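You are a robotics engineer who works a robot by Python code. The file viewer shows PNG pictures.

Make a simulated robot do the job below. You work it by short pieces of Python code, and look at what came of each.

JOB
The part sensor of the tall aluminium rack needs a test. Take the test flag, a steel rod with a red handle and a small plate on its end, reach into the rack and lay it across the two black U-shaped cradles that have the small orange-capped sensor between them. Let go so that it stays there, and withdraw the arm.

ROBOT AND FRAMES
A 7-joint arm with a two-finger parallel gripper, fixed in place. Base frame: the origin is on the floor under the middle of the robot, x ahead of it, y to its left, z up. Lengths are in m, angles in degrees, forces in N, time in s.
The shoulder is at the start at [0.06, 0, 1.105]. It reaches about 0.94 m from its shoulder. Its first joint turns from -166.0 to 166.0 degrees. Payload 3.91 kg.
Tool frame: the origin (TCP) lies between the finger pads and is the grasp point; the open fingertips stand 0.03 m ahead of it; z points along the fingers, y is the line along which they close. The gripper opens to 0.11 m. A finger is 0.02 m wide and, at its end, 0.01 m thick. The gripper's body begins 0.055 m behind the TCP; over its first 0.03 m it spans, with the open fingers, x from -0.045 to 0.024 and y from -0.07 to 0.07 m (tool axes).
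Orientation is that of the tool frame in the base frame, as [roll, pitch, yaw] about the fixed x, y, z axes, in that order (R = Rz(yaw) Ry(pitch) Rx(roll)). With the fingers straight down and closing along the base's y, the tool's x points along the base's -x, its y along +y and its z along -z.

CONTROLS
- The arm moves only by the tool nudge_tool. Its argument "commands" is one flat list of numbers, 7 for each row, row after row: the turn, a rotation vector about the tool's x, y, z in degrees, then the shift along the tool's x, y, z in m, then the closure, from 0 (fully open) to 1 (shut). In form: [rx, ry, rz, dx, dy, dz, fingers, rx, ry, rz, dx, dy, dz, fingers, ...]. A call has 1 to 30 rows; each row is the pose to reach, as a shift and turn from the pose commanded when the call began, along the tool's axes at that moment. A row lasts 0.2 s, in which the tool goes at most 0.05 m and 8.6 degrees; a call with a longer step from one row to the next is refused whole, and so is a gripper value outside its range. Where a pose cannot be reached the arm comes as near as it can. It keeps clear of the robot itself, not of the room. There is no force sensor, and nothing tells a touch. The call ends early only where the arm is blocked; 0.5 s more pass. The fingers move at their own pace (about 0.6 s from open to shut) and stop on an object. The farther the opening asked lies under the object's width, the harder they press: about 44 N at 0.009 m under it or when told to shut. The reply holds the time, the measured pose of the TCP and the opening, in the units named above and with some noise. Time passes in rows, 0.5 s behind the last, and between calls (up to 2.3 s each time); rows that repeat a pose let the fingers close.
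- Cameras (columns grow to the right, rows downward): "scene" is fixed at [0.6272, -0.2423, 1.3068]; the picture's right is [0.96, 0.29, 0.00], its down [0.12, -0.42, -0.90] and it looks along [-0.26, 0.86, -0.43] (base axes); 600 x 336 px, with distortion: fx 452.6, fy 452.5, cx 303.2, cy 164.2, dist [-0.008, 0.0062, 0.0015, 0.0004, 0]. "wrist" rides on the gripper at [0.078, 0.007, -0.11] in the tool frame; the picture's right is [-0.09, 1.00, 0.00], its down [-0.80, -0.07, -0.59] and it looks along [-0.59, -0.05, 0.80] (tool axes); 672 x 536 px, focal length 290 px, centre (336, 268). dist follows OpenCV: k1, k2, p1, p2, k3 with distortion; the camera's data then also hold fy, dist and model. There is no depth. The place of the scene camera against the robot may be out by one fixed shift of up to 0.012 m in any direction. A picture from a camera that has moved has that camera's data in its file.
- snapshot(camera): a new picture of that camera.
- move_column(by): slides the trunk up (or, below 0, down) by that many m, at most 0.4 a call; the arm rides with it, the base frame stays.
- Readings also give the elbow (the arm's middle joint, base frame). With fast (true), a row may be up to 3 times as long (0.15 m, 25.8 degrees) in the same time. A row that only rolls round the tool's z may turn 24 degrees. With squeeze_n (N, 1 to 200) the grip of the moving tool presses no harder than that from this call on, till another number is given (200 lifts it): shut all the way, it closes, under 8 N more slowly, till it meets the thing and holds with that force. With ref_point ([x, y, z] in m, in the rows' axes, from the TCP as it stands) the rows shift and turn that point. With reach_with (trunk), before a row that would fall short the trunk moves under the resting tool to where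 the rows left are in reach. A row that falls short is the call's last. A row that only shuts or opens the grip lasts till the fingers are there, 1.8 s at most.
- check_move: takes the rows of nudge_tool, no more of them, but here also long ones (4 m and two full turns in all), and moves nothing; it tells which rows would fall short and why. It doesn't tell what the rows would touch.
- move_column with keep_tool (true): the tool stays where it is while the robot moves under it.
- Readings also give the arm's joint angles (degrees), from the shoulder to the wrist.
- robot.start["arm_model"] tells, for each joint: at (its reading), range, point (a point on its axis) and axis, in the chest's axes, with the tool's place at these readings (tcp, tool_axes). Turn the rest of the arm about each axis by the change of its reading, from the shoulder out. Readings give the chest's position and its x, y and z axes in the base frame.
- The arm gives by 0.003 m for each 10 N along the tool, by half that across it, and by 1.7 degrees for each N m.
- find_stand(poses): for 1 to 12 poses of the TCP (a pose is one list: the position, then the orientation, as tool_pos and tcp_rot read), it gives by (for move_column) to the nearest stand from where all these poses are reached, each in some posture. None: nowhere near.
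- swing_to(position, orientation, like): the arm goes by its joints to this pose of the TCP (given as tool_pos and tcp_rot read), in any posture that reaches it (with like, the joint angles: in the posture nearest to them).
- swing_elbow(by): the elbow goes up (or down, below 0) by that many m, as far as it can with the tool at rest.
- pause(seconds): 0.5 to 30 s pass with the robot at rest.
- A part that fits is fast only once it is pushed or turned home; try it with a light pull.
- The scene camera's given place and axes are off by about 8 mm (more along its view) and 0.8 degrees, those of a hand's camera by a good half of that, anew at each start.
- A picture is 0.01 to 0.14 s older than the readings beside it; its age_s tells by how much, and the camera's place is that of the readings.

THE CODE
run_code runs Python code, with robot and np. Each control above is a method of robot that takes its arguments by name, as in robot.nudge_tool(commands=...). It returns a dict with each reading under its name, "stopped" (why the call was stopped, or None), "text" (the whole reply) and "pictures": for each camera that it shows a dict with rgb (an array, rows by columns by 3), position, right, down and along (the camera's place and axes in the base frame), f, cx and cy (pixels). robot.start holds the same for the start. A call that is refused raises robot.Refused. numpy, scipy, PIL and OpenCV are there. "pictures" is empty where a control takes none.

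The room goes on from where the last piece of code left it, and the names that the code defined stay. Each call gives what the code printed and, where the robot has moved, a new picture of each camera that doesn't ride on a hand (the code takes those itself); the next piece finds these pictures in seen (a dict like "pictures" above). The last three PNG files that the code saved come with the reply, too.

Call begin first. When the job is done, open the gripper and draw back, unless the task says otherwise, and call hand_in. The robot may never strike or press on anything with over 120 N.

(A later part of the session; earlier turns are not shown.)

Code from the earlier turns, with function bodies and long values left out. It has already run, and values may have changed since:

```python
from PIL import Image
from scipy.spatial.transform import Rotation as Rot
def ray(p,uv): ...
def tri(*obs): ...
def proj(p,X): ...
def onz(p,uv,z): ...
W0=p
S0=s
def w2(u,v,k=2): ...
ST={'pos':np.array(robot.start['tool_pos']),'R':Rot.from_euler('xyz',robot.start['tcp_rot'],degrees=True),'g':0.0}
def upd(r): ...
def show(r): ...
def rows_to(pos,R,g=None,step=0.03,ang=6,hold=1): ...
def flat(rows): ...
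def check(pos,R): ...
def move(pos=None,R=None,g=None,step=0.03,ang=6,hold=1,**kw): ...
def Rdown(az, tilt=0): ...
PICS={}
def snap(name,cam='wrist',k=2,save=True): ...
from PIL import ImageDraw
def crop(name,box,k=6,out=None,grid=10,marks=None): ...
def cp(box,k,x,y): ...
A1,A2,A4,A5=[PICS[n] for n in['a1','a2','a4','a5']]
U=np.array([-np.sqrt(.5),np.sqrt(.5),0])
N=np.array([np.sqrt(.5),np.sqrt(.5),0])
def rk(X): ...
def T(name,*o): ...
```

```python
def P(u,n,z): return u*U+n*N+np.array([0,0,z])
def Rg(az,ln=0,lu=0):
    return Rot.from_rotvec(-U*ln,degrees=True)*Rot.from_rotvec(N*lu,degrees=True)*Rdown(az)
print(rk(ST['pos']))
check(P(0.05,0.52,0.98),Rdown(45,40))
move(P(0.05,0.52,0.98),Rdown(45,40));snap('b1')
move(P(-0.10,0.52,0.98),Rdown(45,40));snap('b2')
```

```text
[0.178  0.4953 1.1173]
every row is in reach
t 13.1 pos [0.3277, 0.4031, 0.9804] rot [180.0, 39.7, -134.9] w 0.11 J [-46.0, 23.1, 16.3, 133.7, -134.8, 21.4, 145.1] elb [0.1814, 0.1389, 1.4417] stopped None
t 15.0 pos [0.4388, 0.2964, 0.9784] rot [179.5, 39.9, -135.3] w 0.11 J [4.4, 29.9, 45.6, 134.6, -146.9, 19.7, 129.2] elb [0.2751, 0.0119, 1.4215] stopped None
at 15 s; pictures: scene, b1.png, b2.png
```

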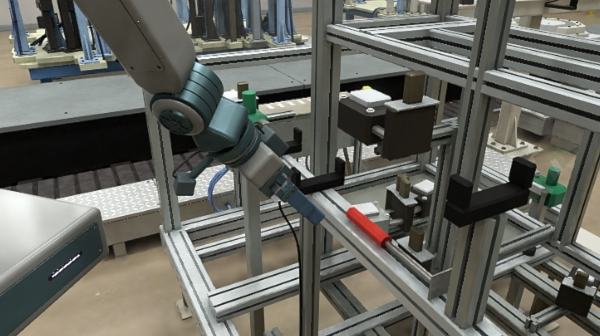

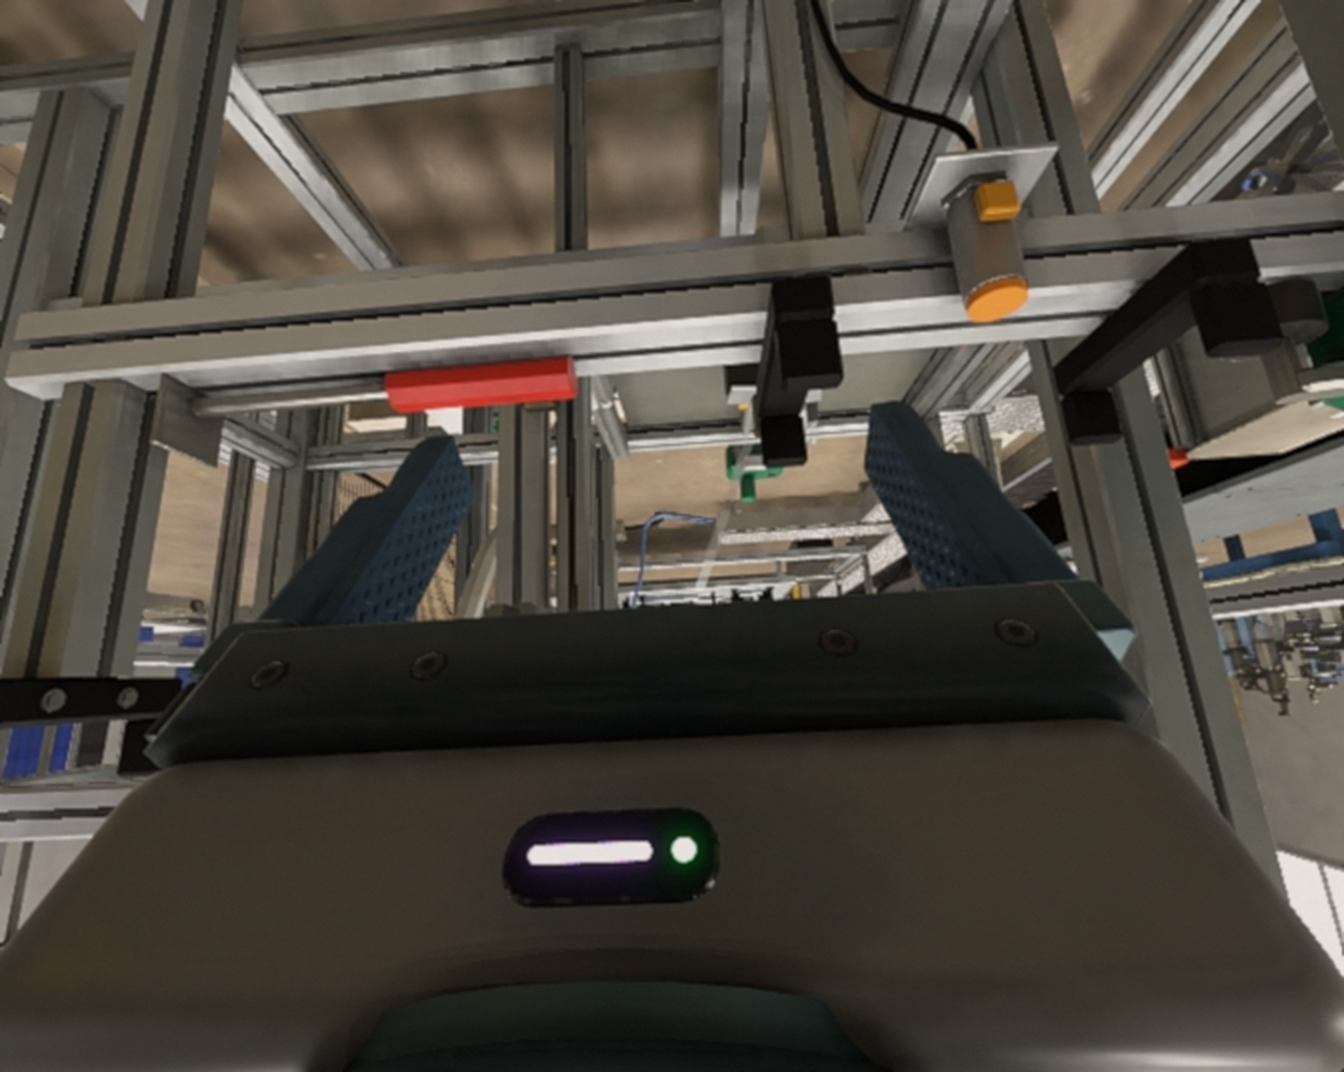

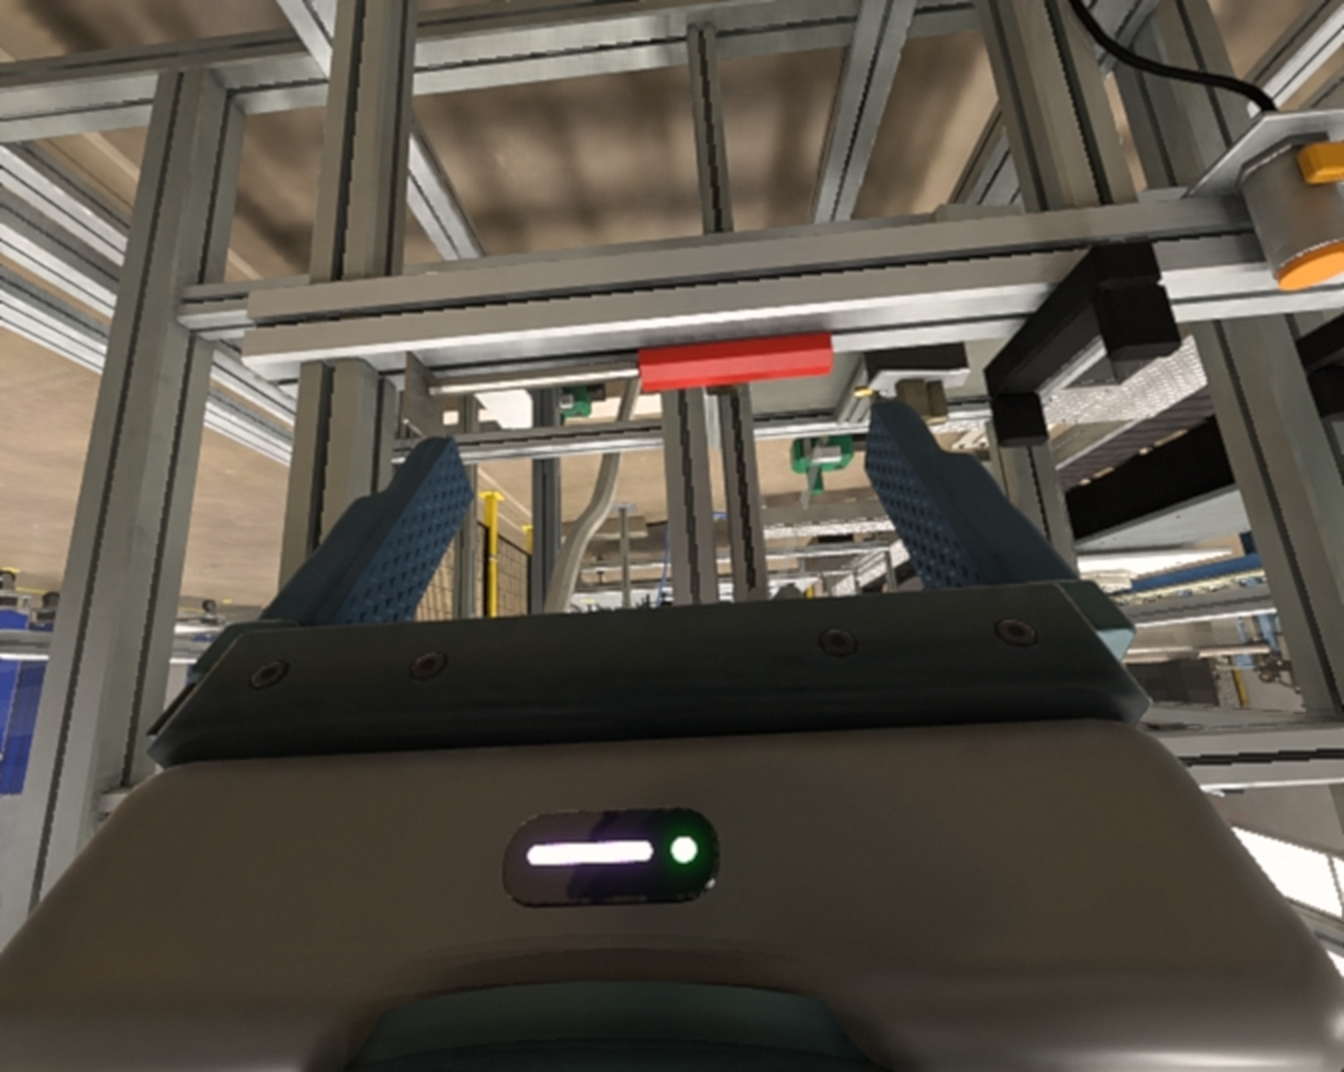

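```python
check(P(-0.10,0.55,0.96),Rdown(45,65))
move(P(-0.10,0.55,0.96),Rdown(45,65));snap('b3')
move(P(0.08,0.55,0.96),Rdown(45,65));snap('b4')
```

```text
every row is in reach
t 17.0 pos [0.4616, 0.319, 0.9623] rot [179.8, 65.0, -135.1] w 0.11 J [29.1, 89.5, 80.6, 138.1, -162.1, 63.9, 85.2] elb [0.4106, -0.1523, 1.0947] stopped None
t 19.1 pos [0.3296, 0.4473, 0.9575] rot [179.7, 65.1, -135.2] w 0.11 J [-3.0, 90.9, 82.8, 135.6, -160.6, 91.6, 95.7] elb [0.436, 0.0566, 1.0743] stopped None
at 19 s; pictures: scene, b3.png, b4.png
```

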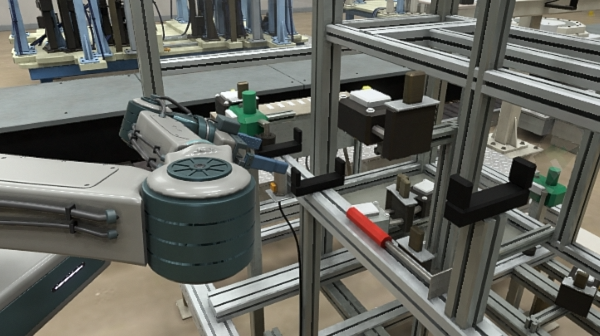

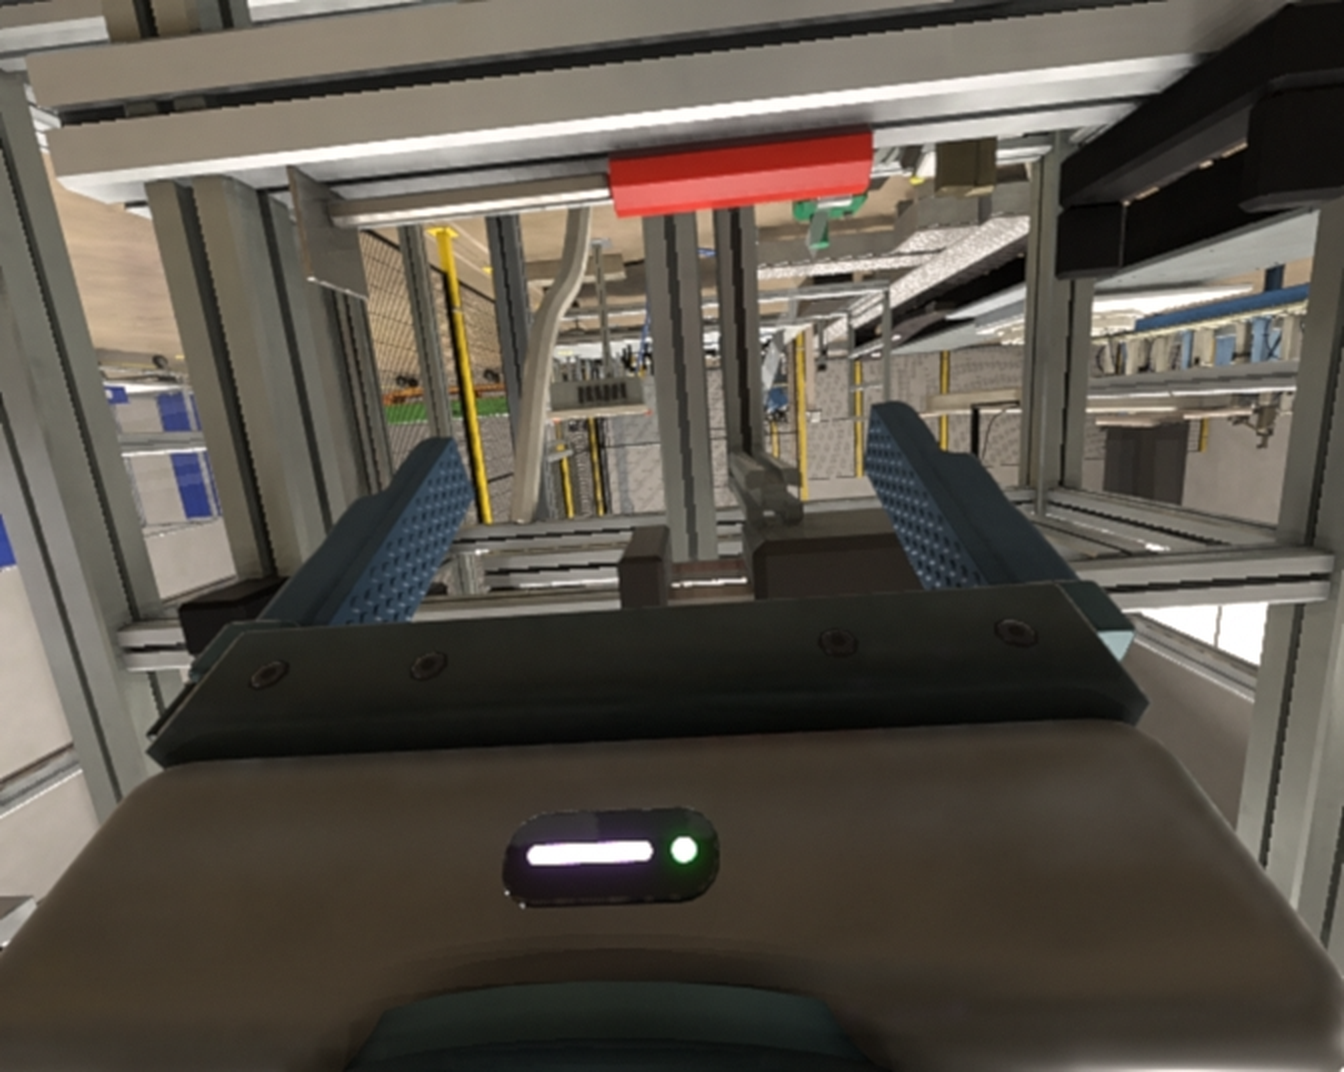

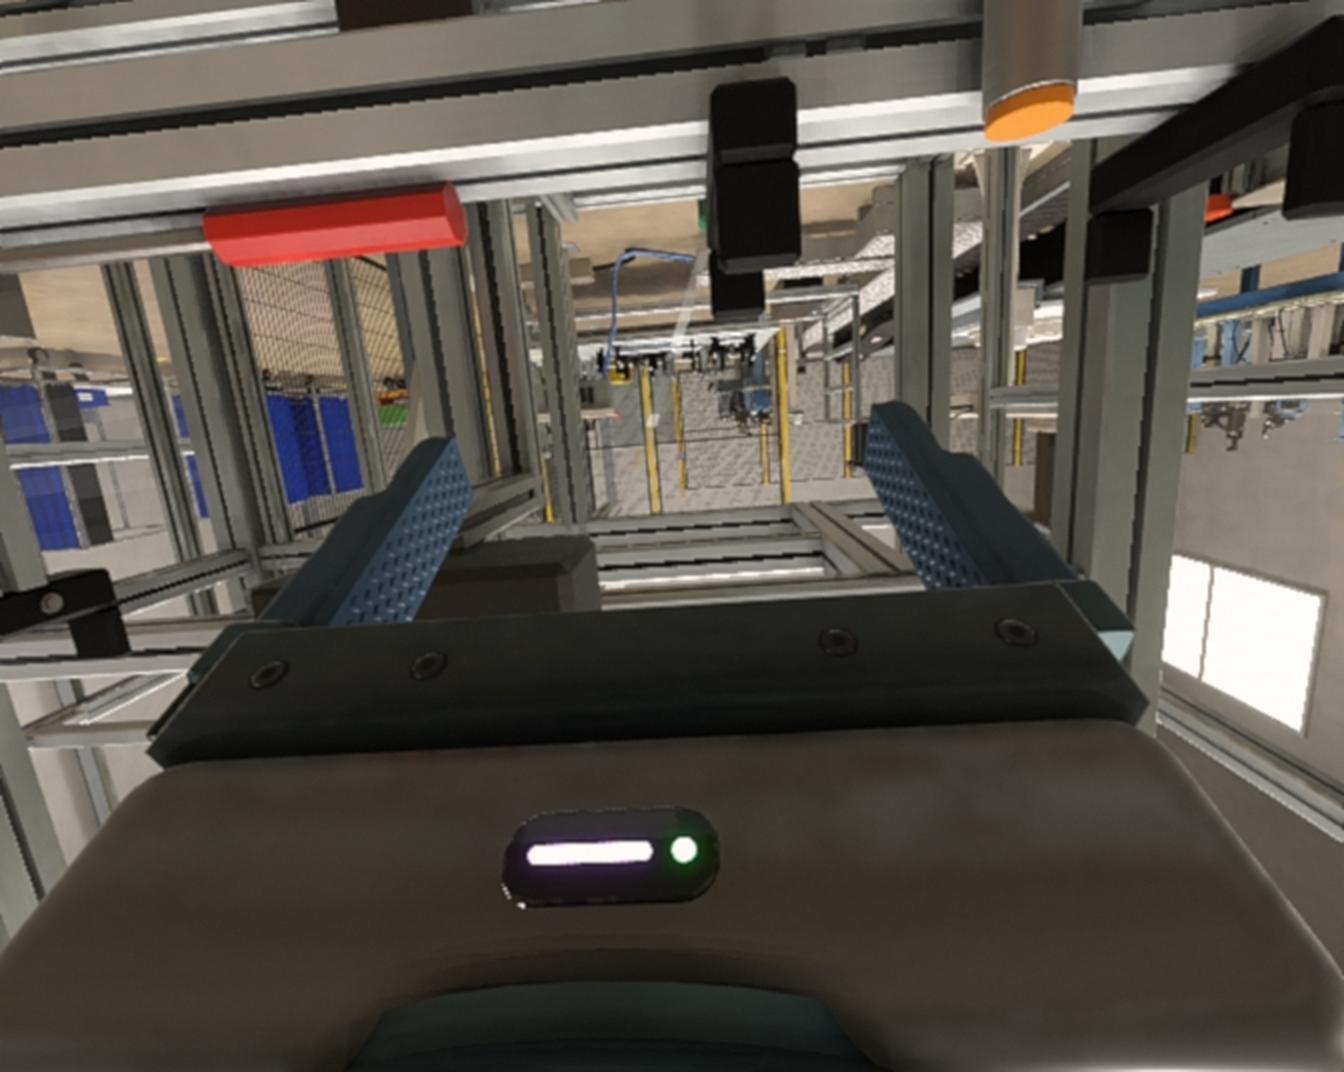

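```python
AM=robot.start['arm_model']
def fk(q,chest=None):
    if chest is None: chest=np.array(ST['r']['chest position'])
    Rm=np.eye(3);t=np.zeros(3);pts=[]
    for i in range(7):
        pt=np.array(AM['point'][i]);ax=np.array(AM['axis'][i]);ax=ax/np.linalg.norm(ax)
        pts.append(Rm@pt+t+chest)
        Ri=Rot.from_rotvec(ax*np.radians(q[i]-AM['at'][i])).as_matrix()
        t=Rm@(pt-Ri@pt)+t;Rm=Rm@Ri
    return Rm@np.array(AM['tcp'])+t+chest,Rm@np.array(AM['tool_axes']).T,np.array(pts)
print(fk(ST['r']['joint angles']),ST['pos'],ST['R'].as_matrix())
B1,B2,B3,B4,A3=[PICS[n] for n in['b1','b2','b3','b4','a3']]
crop('b3',(280,200,480,320),7,'c1.png')
crop('a3',(100,20,300,200),7,'c2.png')
crop('a4',(230,220,400,320),8,'c3.png')
```

```text
(array([0.33060648, 0.44712558, 0.95732632]), array([[-0.29932407, -0.7072742 ,  0.64044412],
       [-0.2972392 ,  0.70693751,  0.64178539],
       [-0.90667197,  0.00173668, -0.42183315]]), array([[5.99000000e-02, 7.00000000e-04, 9.25100000e-01],
       [5.99200296e-02, 6.92956304e-04, 1.08510000e+00],
       [1.73666677e-01, 6.69615352e-03, 1.08332182e+00],
       [4.37305624e-01, 5.79644702e-02, 1.07442659e+00],
       [3.78060698e-01, 1.59574905e-01, 1.06200893e+00],
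       [1.99286986e-01, 3.15617593e-01, 1.04384717e+00],
       [2.44155920e-01, 3.60467104e-01, 1.01426153e+00]])) [0.3296 0.4473 0.9575] [[-0.29875469 -0.70799448  0.63991363]
 [-0.29667624  0.70621453  0.64284077]
 [-0.90704401  0.00220453 -0.42103004]]
at 19 s; pictures: c1.png, c2.png, c3.png
```

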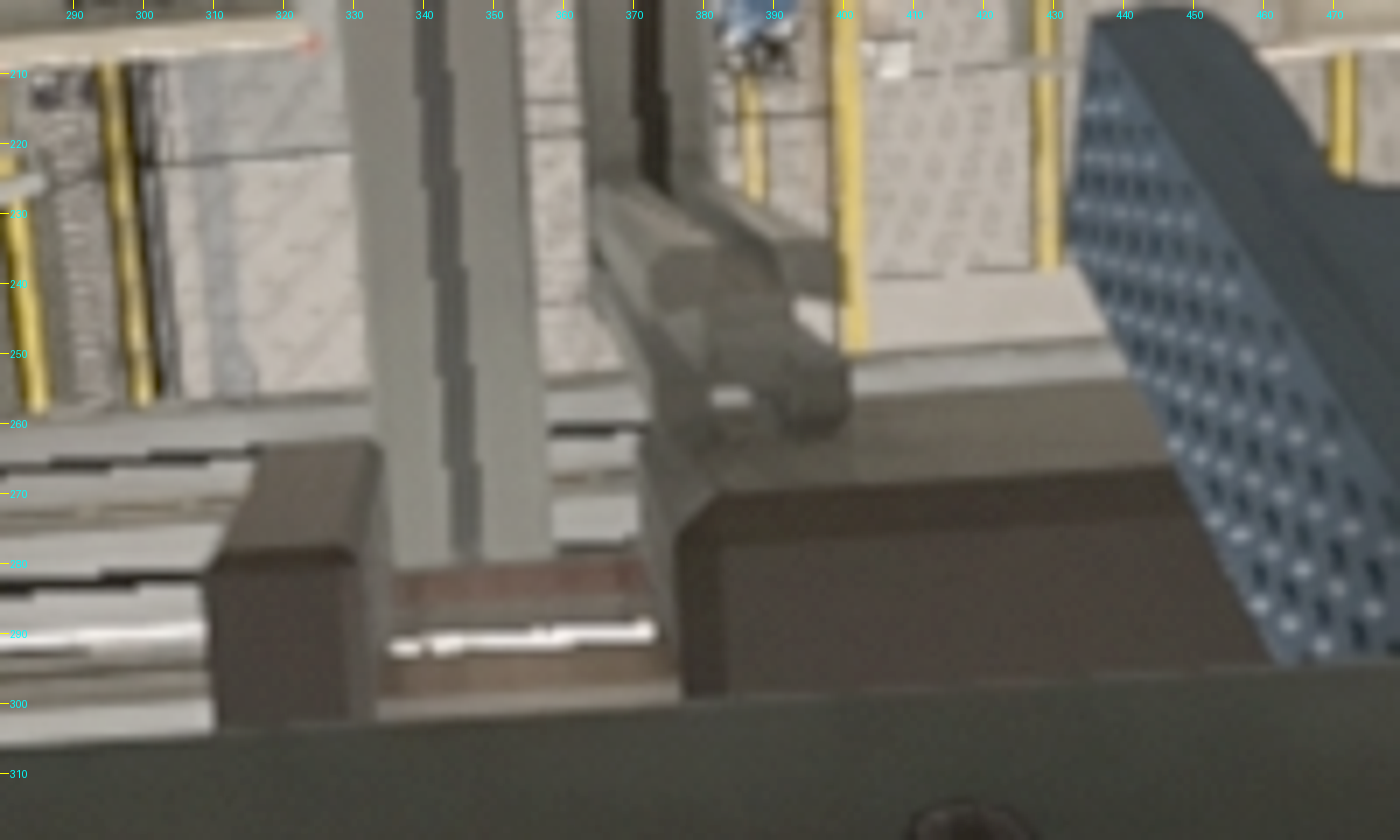

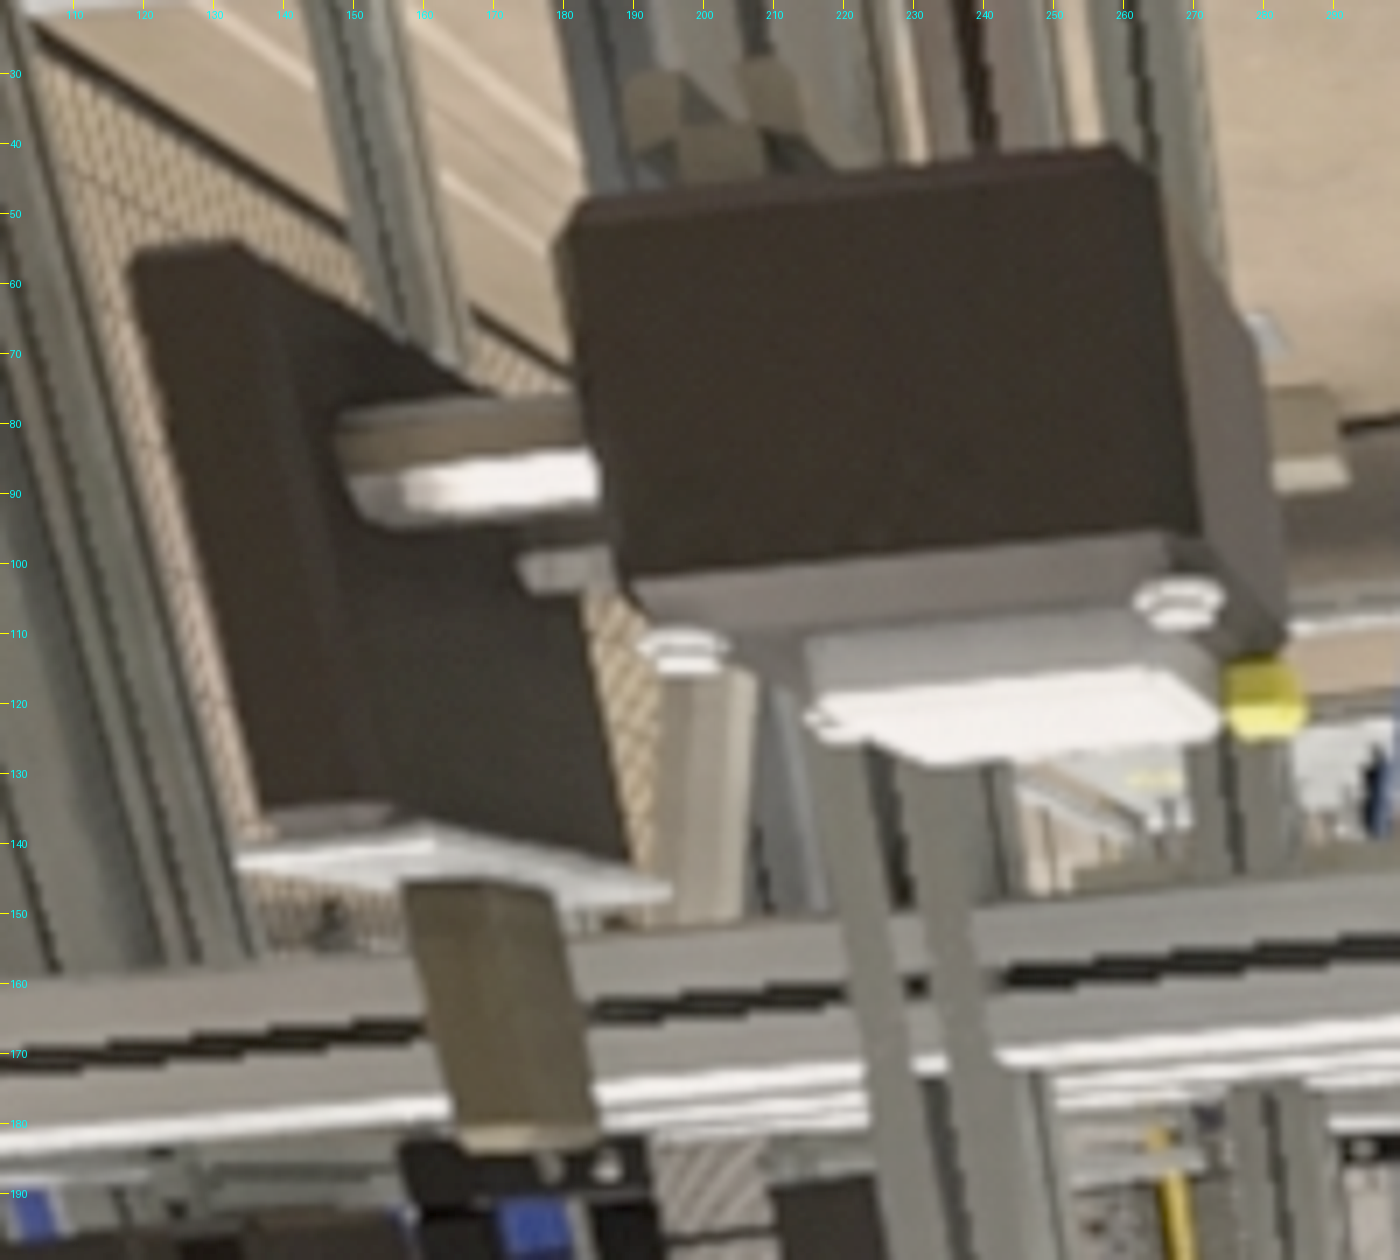

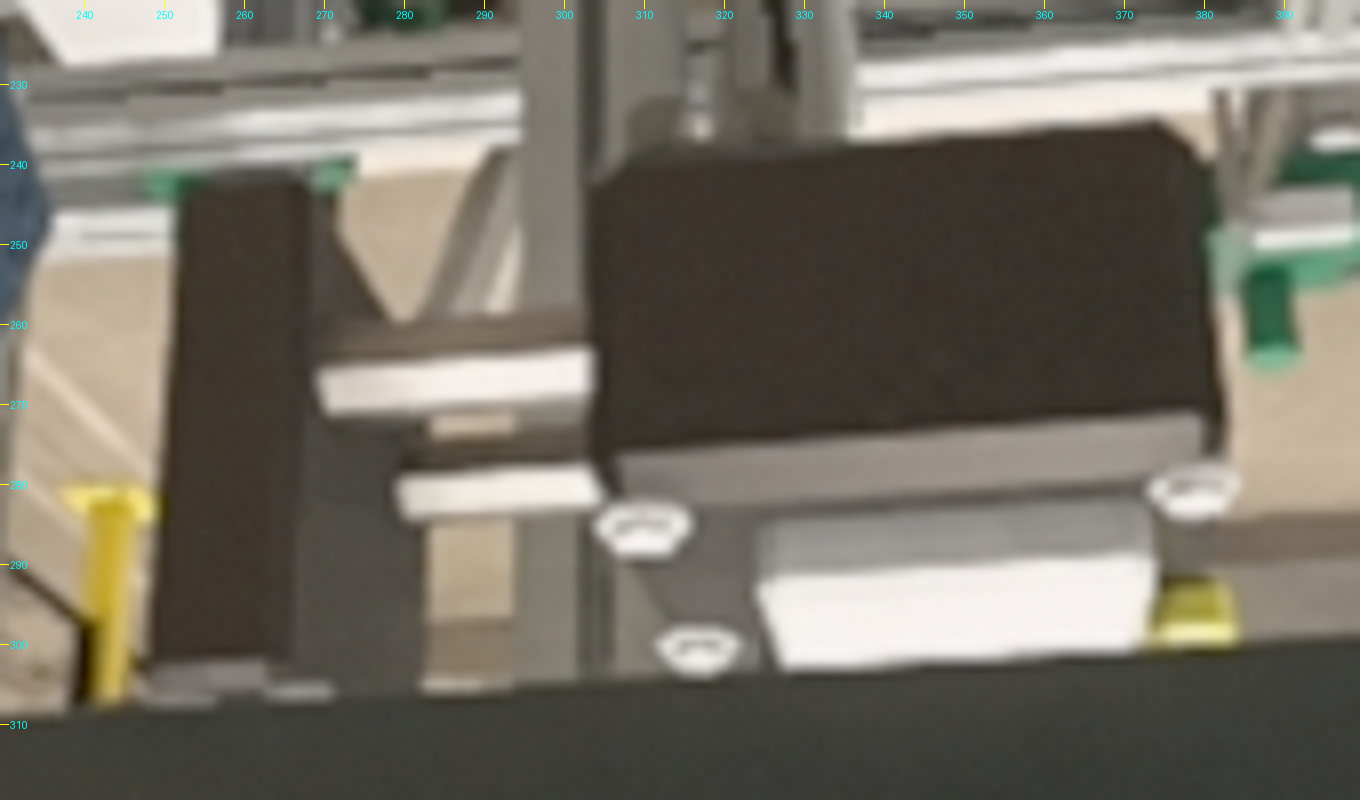

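```python
def T1(name,*o):
    X,res=tri(*o);print(name,'rack',rk(X),res);return X
T1('block front bottom near',(B3,(382,277.5)),(A3,(182,50.5)),(A4,(307,241)))
T1('block front bottom far',(B4,(279,287)),(A3,(260,43.5)),(A4,(376,237)))
T1('plate front bottom',(B3,(310,281)),(A3,(118,58)),(A4,(252,243)))
T1('plate front top',(A3,(137,135.5)),(A4,(248.5,302.5)))
T1('profile stub bottom',(B3,(373,235)),(A3,(189.5,31)),(A4,(309,233)))
T1('pin top',(A3,(175,182)),(S0,(415,74)))
move(P(0.08,0.50,1.05),Rdown(45,30))
move(P(0.08,0.50,1.05),Rdown(45,10))
```

```text
block front bottom near rack [-0.0648  0.6844  1.0013] [0.0011, 0.0024, 0.0019]
block front bottom far rack [0.0201 0.6862 1.0018] [0.0004, 0.0012, 0.0009]
plate front bottom rack [-0.1335  0.6822  1.0005] [0.0012, 0.0016, 0.0026]
plate front top rack [-0.1375  0.6892  1.0755] [0.0005, 0.0005]
profile stub bottom rack [-0.0687  0.7247  0.966 ] [0.0009, 0.0008, 0.0016]
pin top rack [-0.1227  0.723   1.1347] [0.0059, 0.0059]
t 20.9 pos [0.2976, 0.4088, 1.0496] rot [-179.6, 29.9, -134.8] w 0.11 J [-3.3, 79.7, 108.5, 125.6, -100.7, 96.4, 83.1] elb [0.4317, 0.0573, 1.1627] stopped None
t 22.1 pos [0.2977, 0.4094, 1.0499] rot [-180.0, 10.1, -134.8] w 0.11 J [-5.3, 75.0, 105.0, 112.5, -80.3, 95.1, 74.9] elb [0.4171, 0.0683, 1.1927] stopped None
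at 22 s; pictures: scene
```

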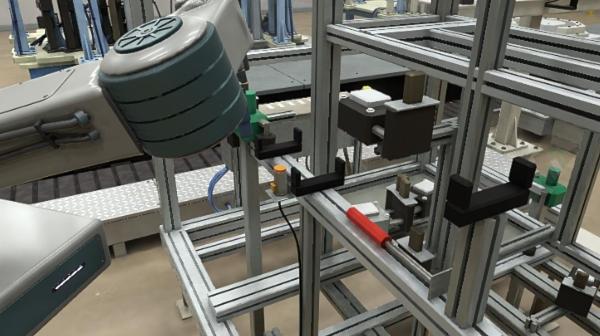

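```python
r=robot.swing_elbow(by=0.3);upd(r);show(r)
move(P(0.10,0.50,1.05),Rg(90,10));snap('d1')
print(robot.check_move(commands=flat(rows_to(P(0.0,0.52,1.03),Rg(135,25),step=0.05,ang=8.5,hold=0)))['text'])
```

```text
t 24.9 pos [0.2971, 0.4105, 1.051] rot [179.8, 10.0, -134.9] w 0.11 J [-47.0, 16.7, 16.4, 112.2, -11.2, 42.7, 25.0] elb [0.15, 0.1131, 1.4397] stopped None
t 26.9 pos [0.284, 0.4251, 1.0489] rot [-172.7, 7.1, -90.0] w 0.11 J [-42.3, 18.5, 25.5, 111.3, -16.9, 43.7, -12.3] elb [0.1635, 0.1128, 1.4341] stopped None
every row is in reach
at 27 s; pictures: scene, d1.png
```

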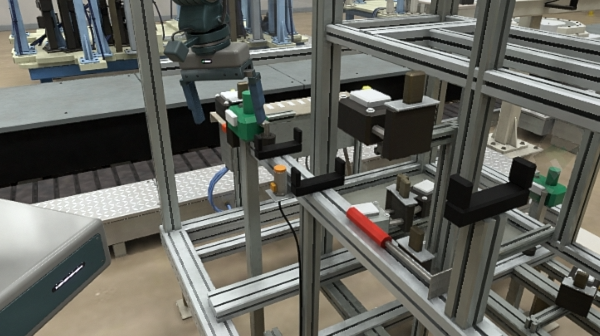

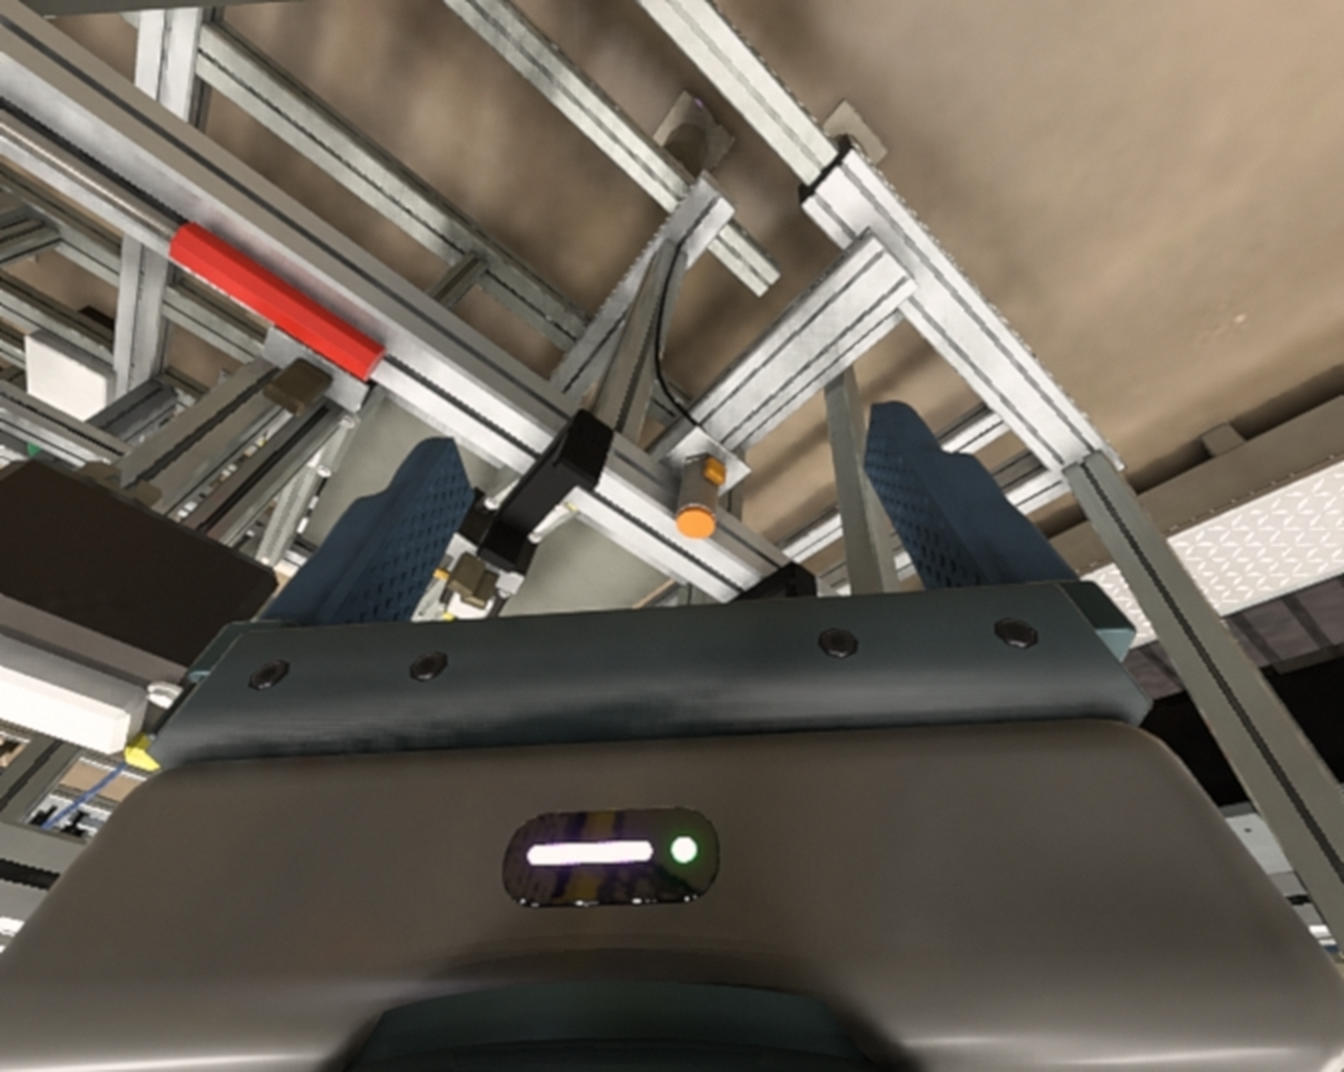

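```python
move(P(0.02,0.53,1.0),Rg(135,25));snap('d2');snap('s_d2','scene',3)
move(P(0.02,0.50,1.03),Rg(45,15));snap('d3',save=False)
move(P(0.0,0.53,1.0),Rg(-45,20));snap('d4');snap('s_d4','scene',3,save=False)
```

```text
t 29.1 pos [0.3607, 0.3888, 1.0008] rot [-155.3, -0.2, -44.7] w 0.11 J [-32.9, 19.9, 24.3, 122.4, -40.2, 18.7, -45.1] elb [0.1865, 0.0985, 1.4288] stopped None
t 33.0 pos [0.3389, 0.3683, 1.03] rot [179.8, 15.2, -135.4] w 0.11 J [-42.3, 14.6, 12.9, 119.9, -10.7, 31.2, 18.1] elb [0.1523, 0.0968, 1.4445] stopped None
t 36.3 pos [0.3754, 0.3743, 0.9996] rot [159.9, 0.2, 135.1] w 0.11 J [-58.9, 19.5, -9.4, 119.7, 2.9, 21.1, 92.8] elb [0.1506, 0.133, 1.4309] stopped None
at 36 s; pictures: scene, d2.png, s_d2.png, d4.png
```

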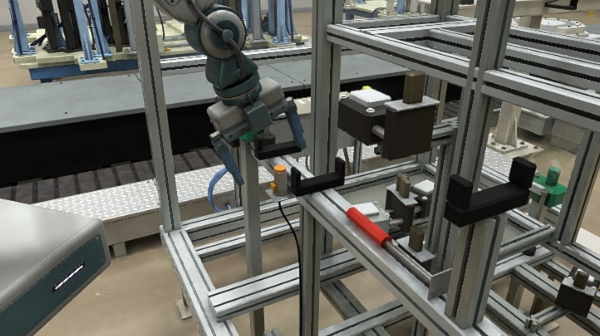

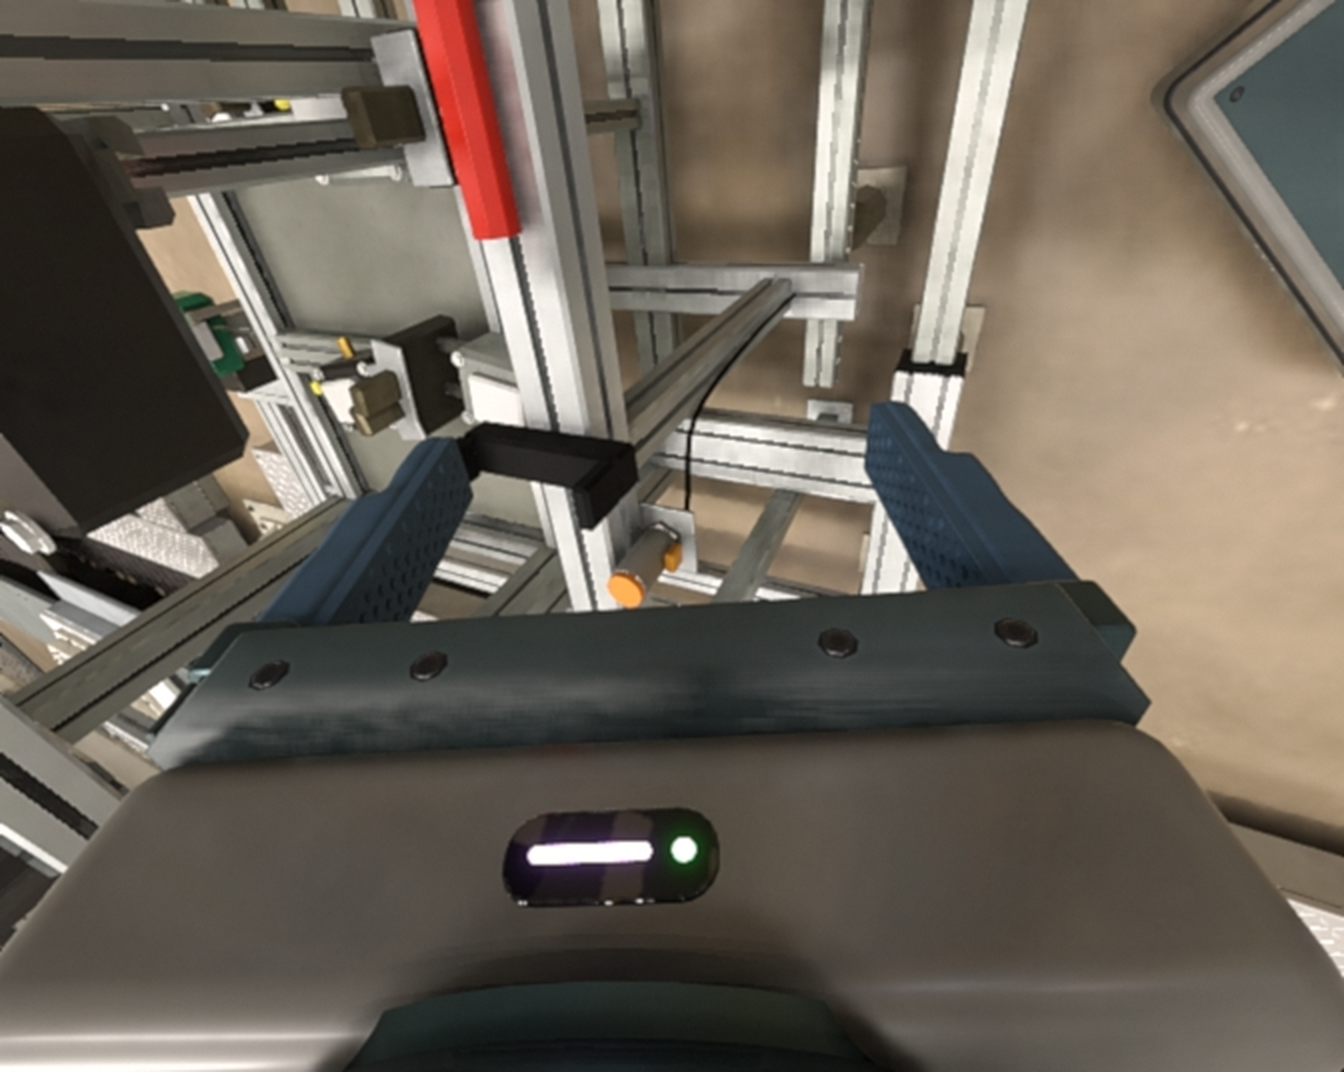

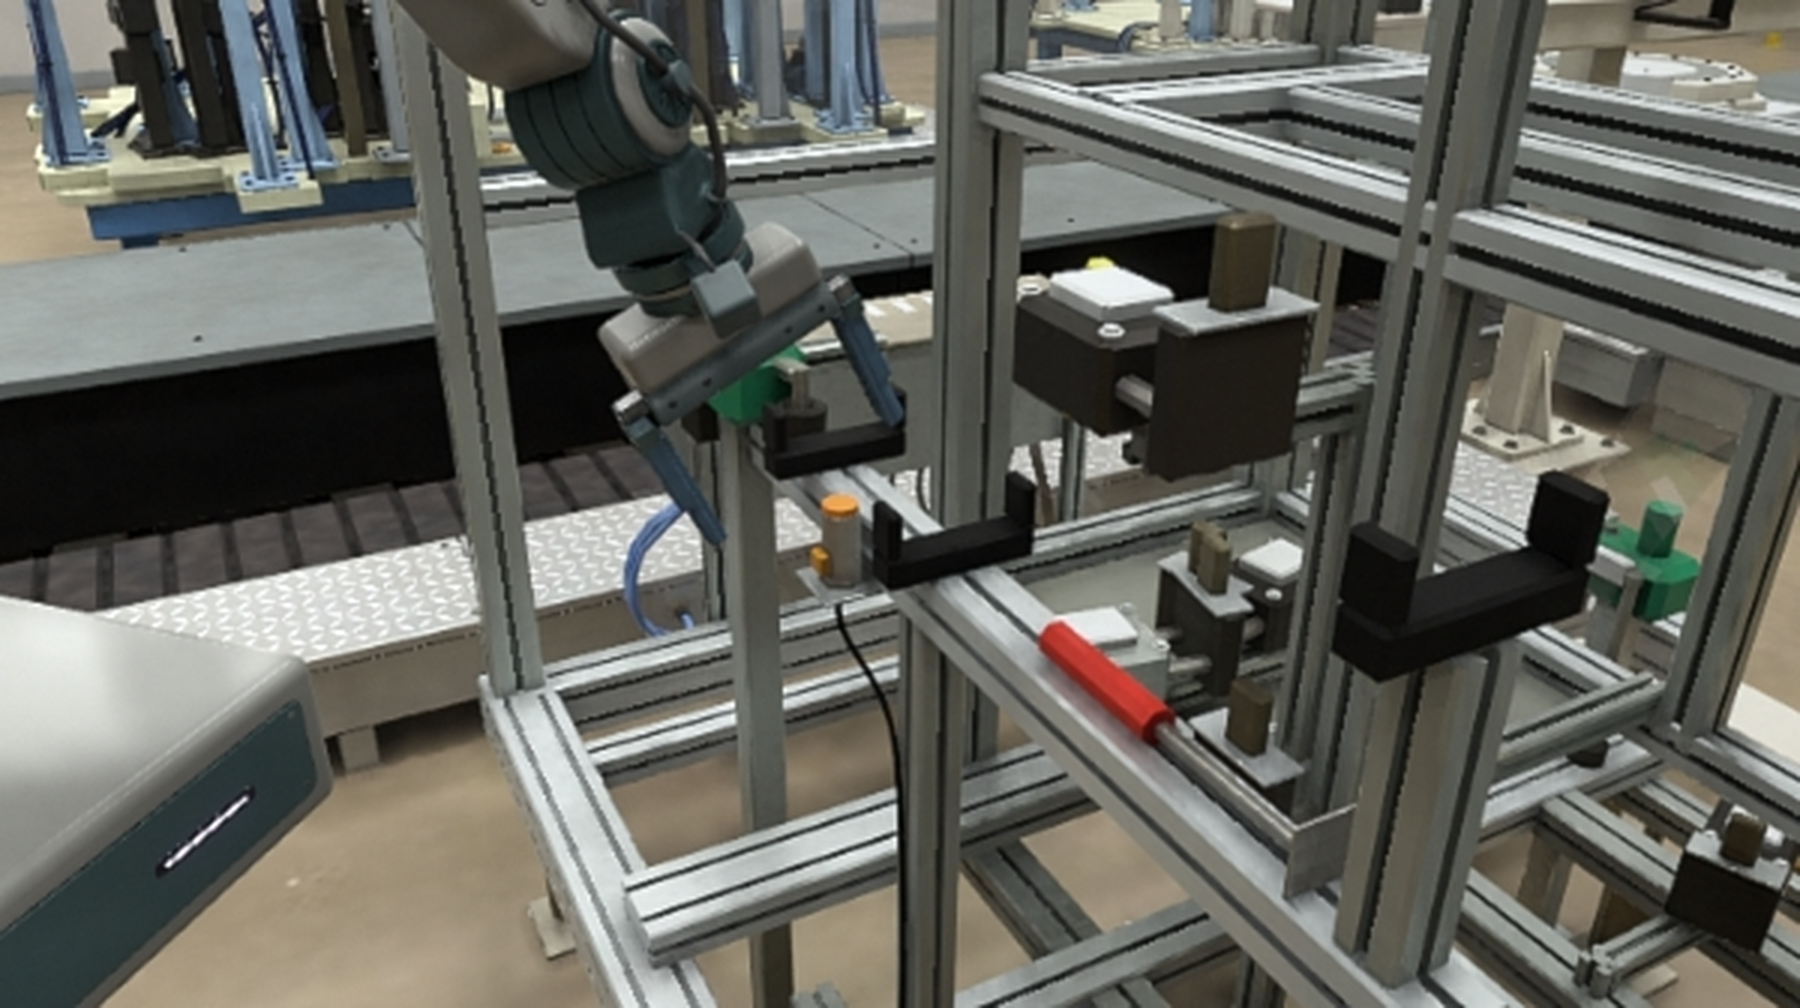

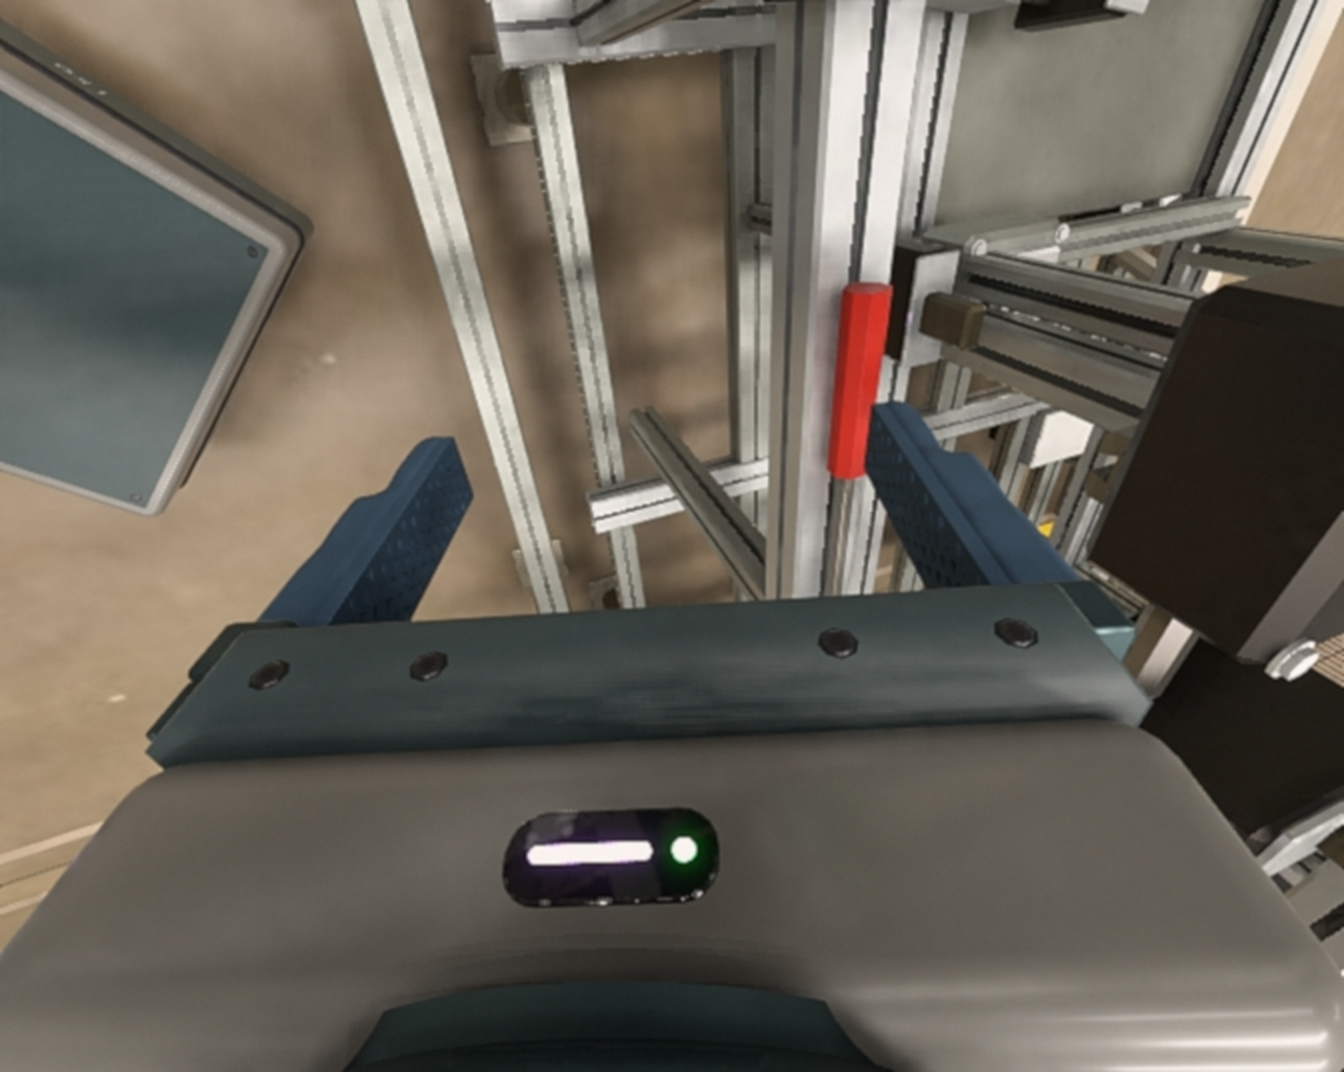

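```python
move(P(0.20,0.58,1.02),Rg(-45,20));snap('d5')
move(P(0.28,0.60,1.04),Rg(-45,15));snap('d6')
p=PICS['d5']
for y in(-.055,.055):
    for x in(.01,-.01):
        X=p['tcp']+p['R'].apply([x,y,.03]);print(x,y,proj(p,X))
for n,q in PICS.items():
    if n[0]!='s':
        Rc=np.array([q['right'],q['down'],q['along']]).T
        print(n,q['R'].inv().apply(q['position']-q['tcp']).round(4),(q['R'].inv()*Rot.from_matrix(Rc)).as_euler('xyz',degrees=True).round(2))
a=crop('d5',(190,195,260,275),10);b=crop('d5',(410,185,480,265),10)
im=Image.new('RGB',(1400,800));im.paste(a,(0,0));im.paste(b,(700,0));im.save('c1.png')
```

```text
t 38.3 pos [0.2678, 0.5503, 1.0189] rot [159.9, 0.1, 135.2] w 0.11 J [-83.5, 30.9, -14.9, 97.3, -2.3, 34.6, 118.3] elb [0.0964, 0.222, 1.394] stopped None
t 39.5 pos [0.226, 0.6222, 1.0398] rot [165.4, 0.0, 135.2] w 0.11 J [-85.3, 39.3, -12.5, 77.1, 0.4, 51.6, 121.1] elb [0.0899, 0.2667, 1.3569] stopped None
0.01 -0.055 [232.3882628  223.49522885]
-0.01 -0.055 [242.63498326 254.25557994]
0.01 0.055 [439.08649366 207.03608105]
-0.01 0.055 [434.68387728 240.04153246]
a1 [ 0.0781  0.0063 -0.1095] [-3.646e+01  3.000e-02  9.505e+01]
a2 [ 0.0784  0.0067 -0.1096] [-3.664e+01 -1.000e-02  9.488e+01]
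a3 [ 0.0781  0.0075 -0.1101] [-3.650e+01  2.000e-02  9.501e+01]
a4 [ 0.0763  0.0039 -0.1107] [-3.647e+01  9.000e-02  9.491e+01]
a5 [ 0.0782  0.0063 -0.112 ] [-36.36   0.    94.99]
b1 [ 0.0787  0.0068 -0.1092] [-3.645e+01  2.000e-02  9.509e+01]
b2 [ 0.0774  0.0073 -0.1097] [-3.643e+01 -3.000e-02  9.487e+01]
b3 [ 0.0793  0.0079 -0.1095] [-3.652e+01 -5.000e-02  9.504e+01]
b4 [ 0.0777  0.0073 -0.1099] [-3.641e+01  4.000e-02  9.494e+01]
d1 [ 0.0789  0.0073 -0.1102] [-3.639e+01  4.000e-02  9.493e+01]
d2 [ 0.0763  0.0068 -0.11  ] [-3.647e+01 -2.000e-02  9.515e+01]
d3 [ 0.0779  0.0067 -0.1098] [-3.640e+01 -4.000e-02  9.492e+01]
d4 [ 0.0787  0.0063 -0.1109] [-36.45  -0.12  94.92]
d5 [ 0.0784  0.0069 -0.1104] [-3.637e+01  5.000e-02  9.496e+01]
d6 [ 0.0797  0.007  -0.1126] [-36.52   0.15  95.1 ]
at 40 s; pictures: scene, d5.png, d6.png, c1.png
```

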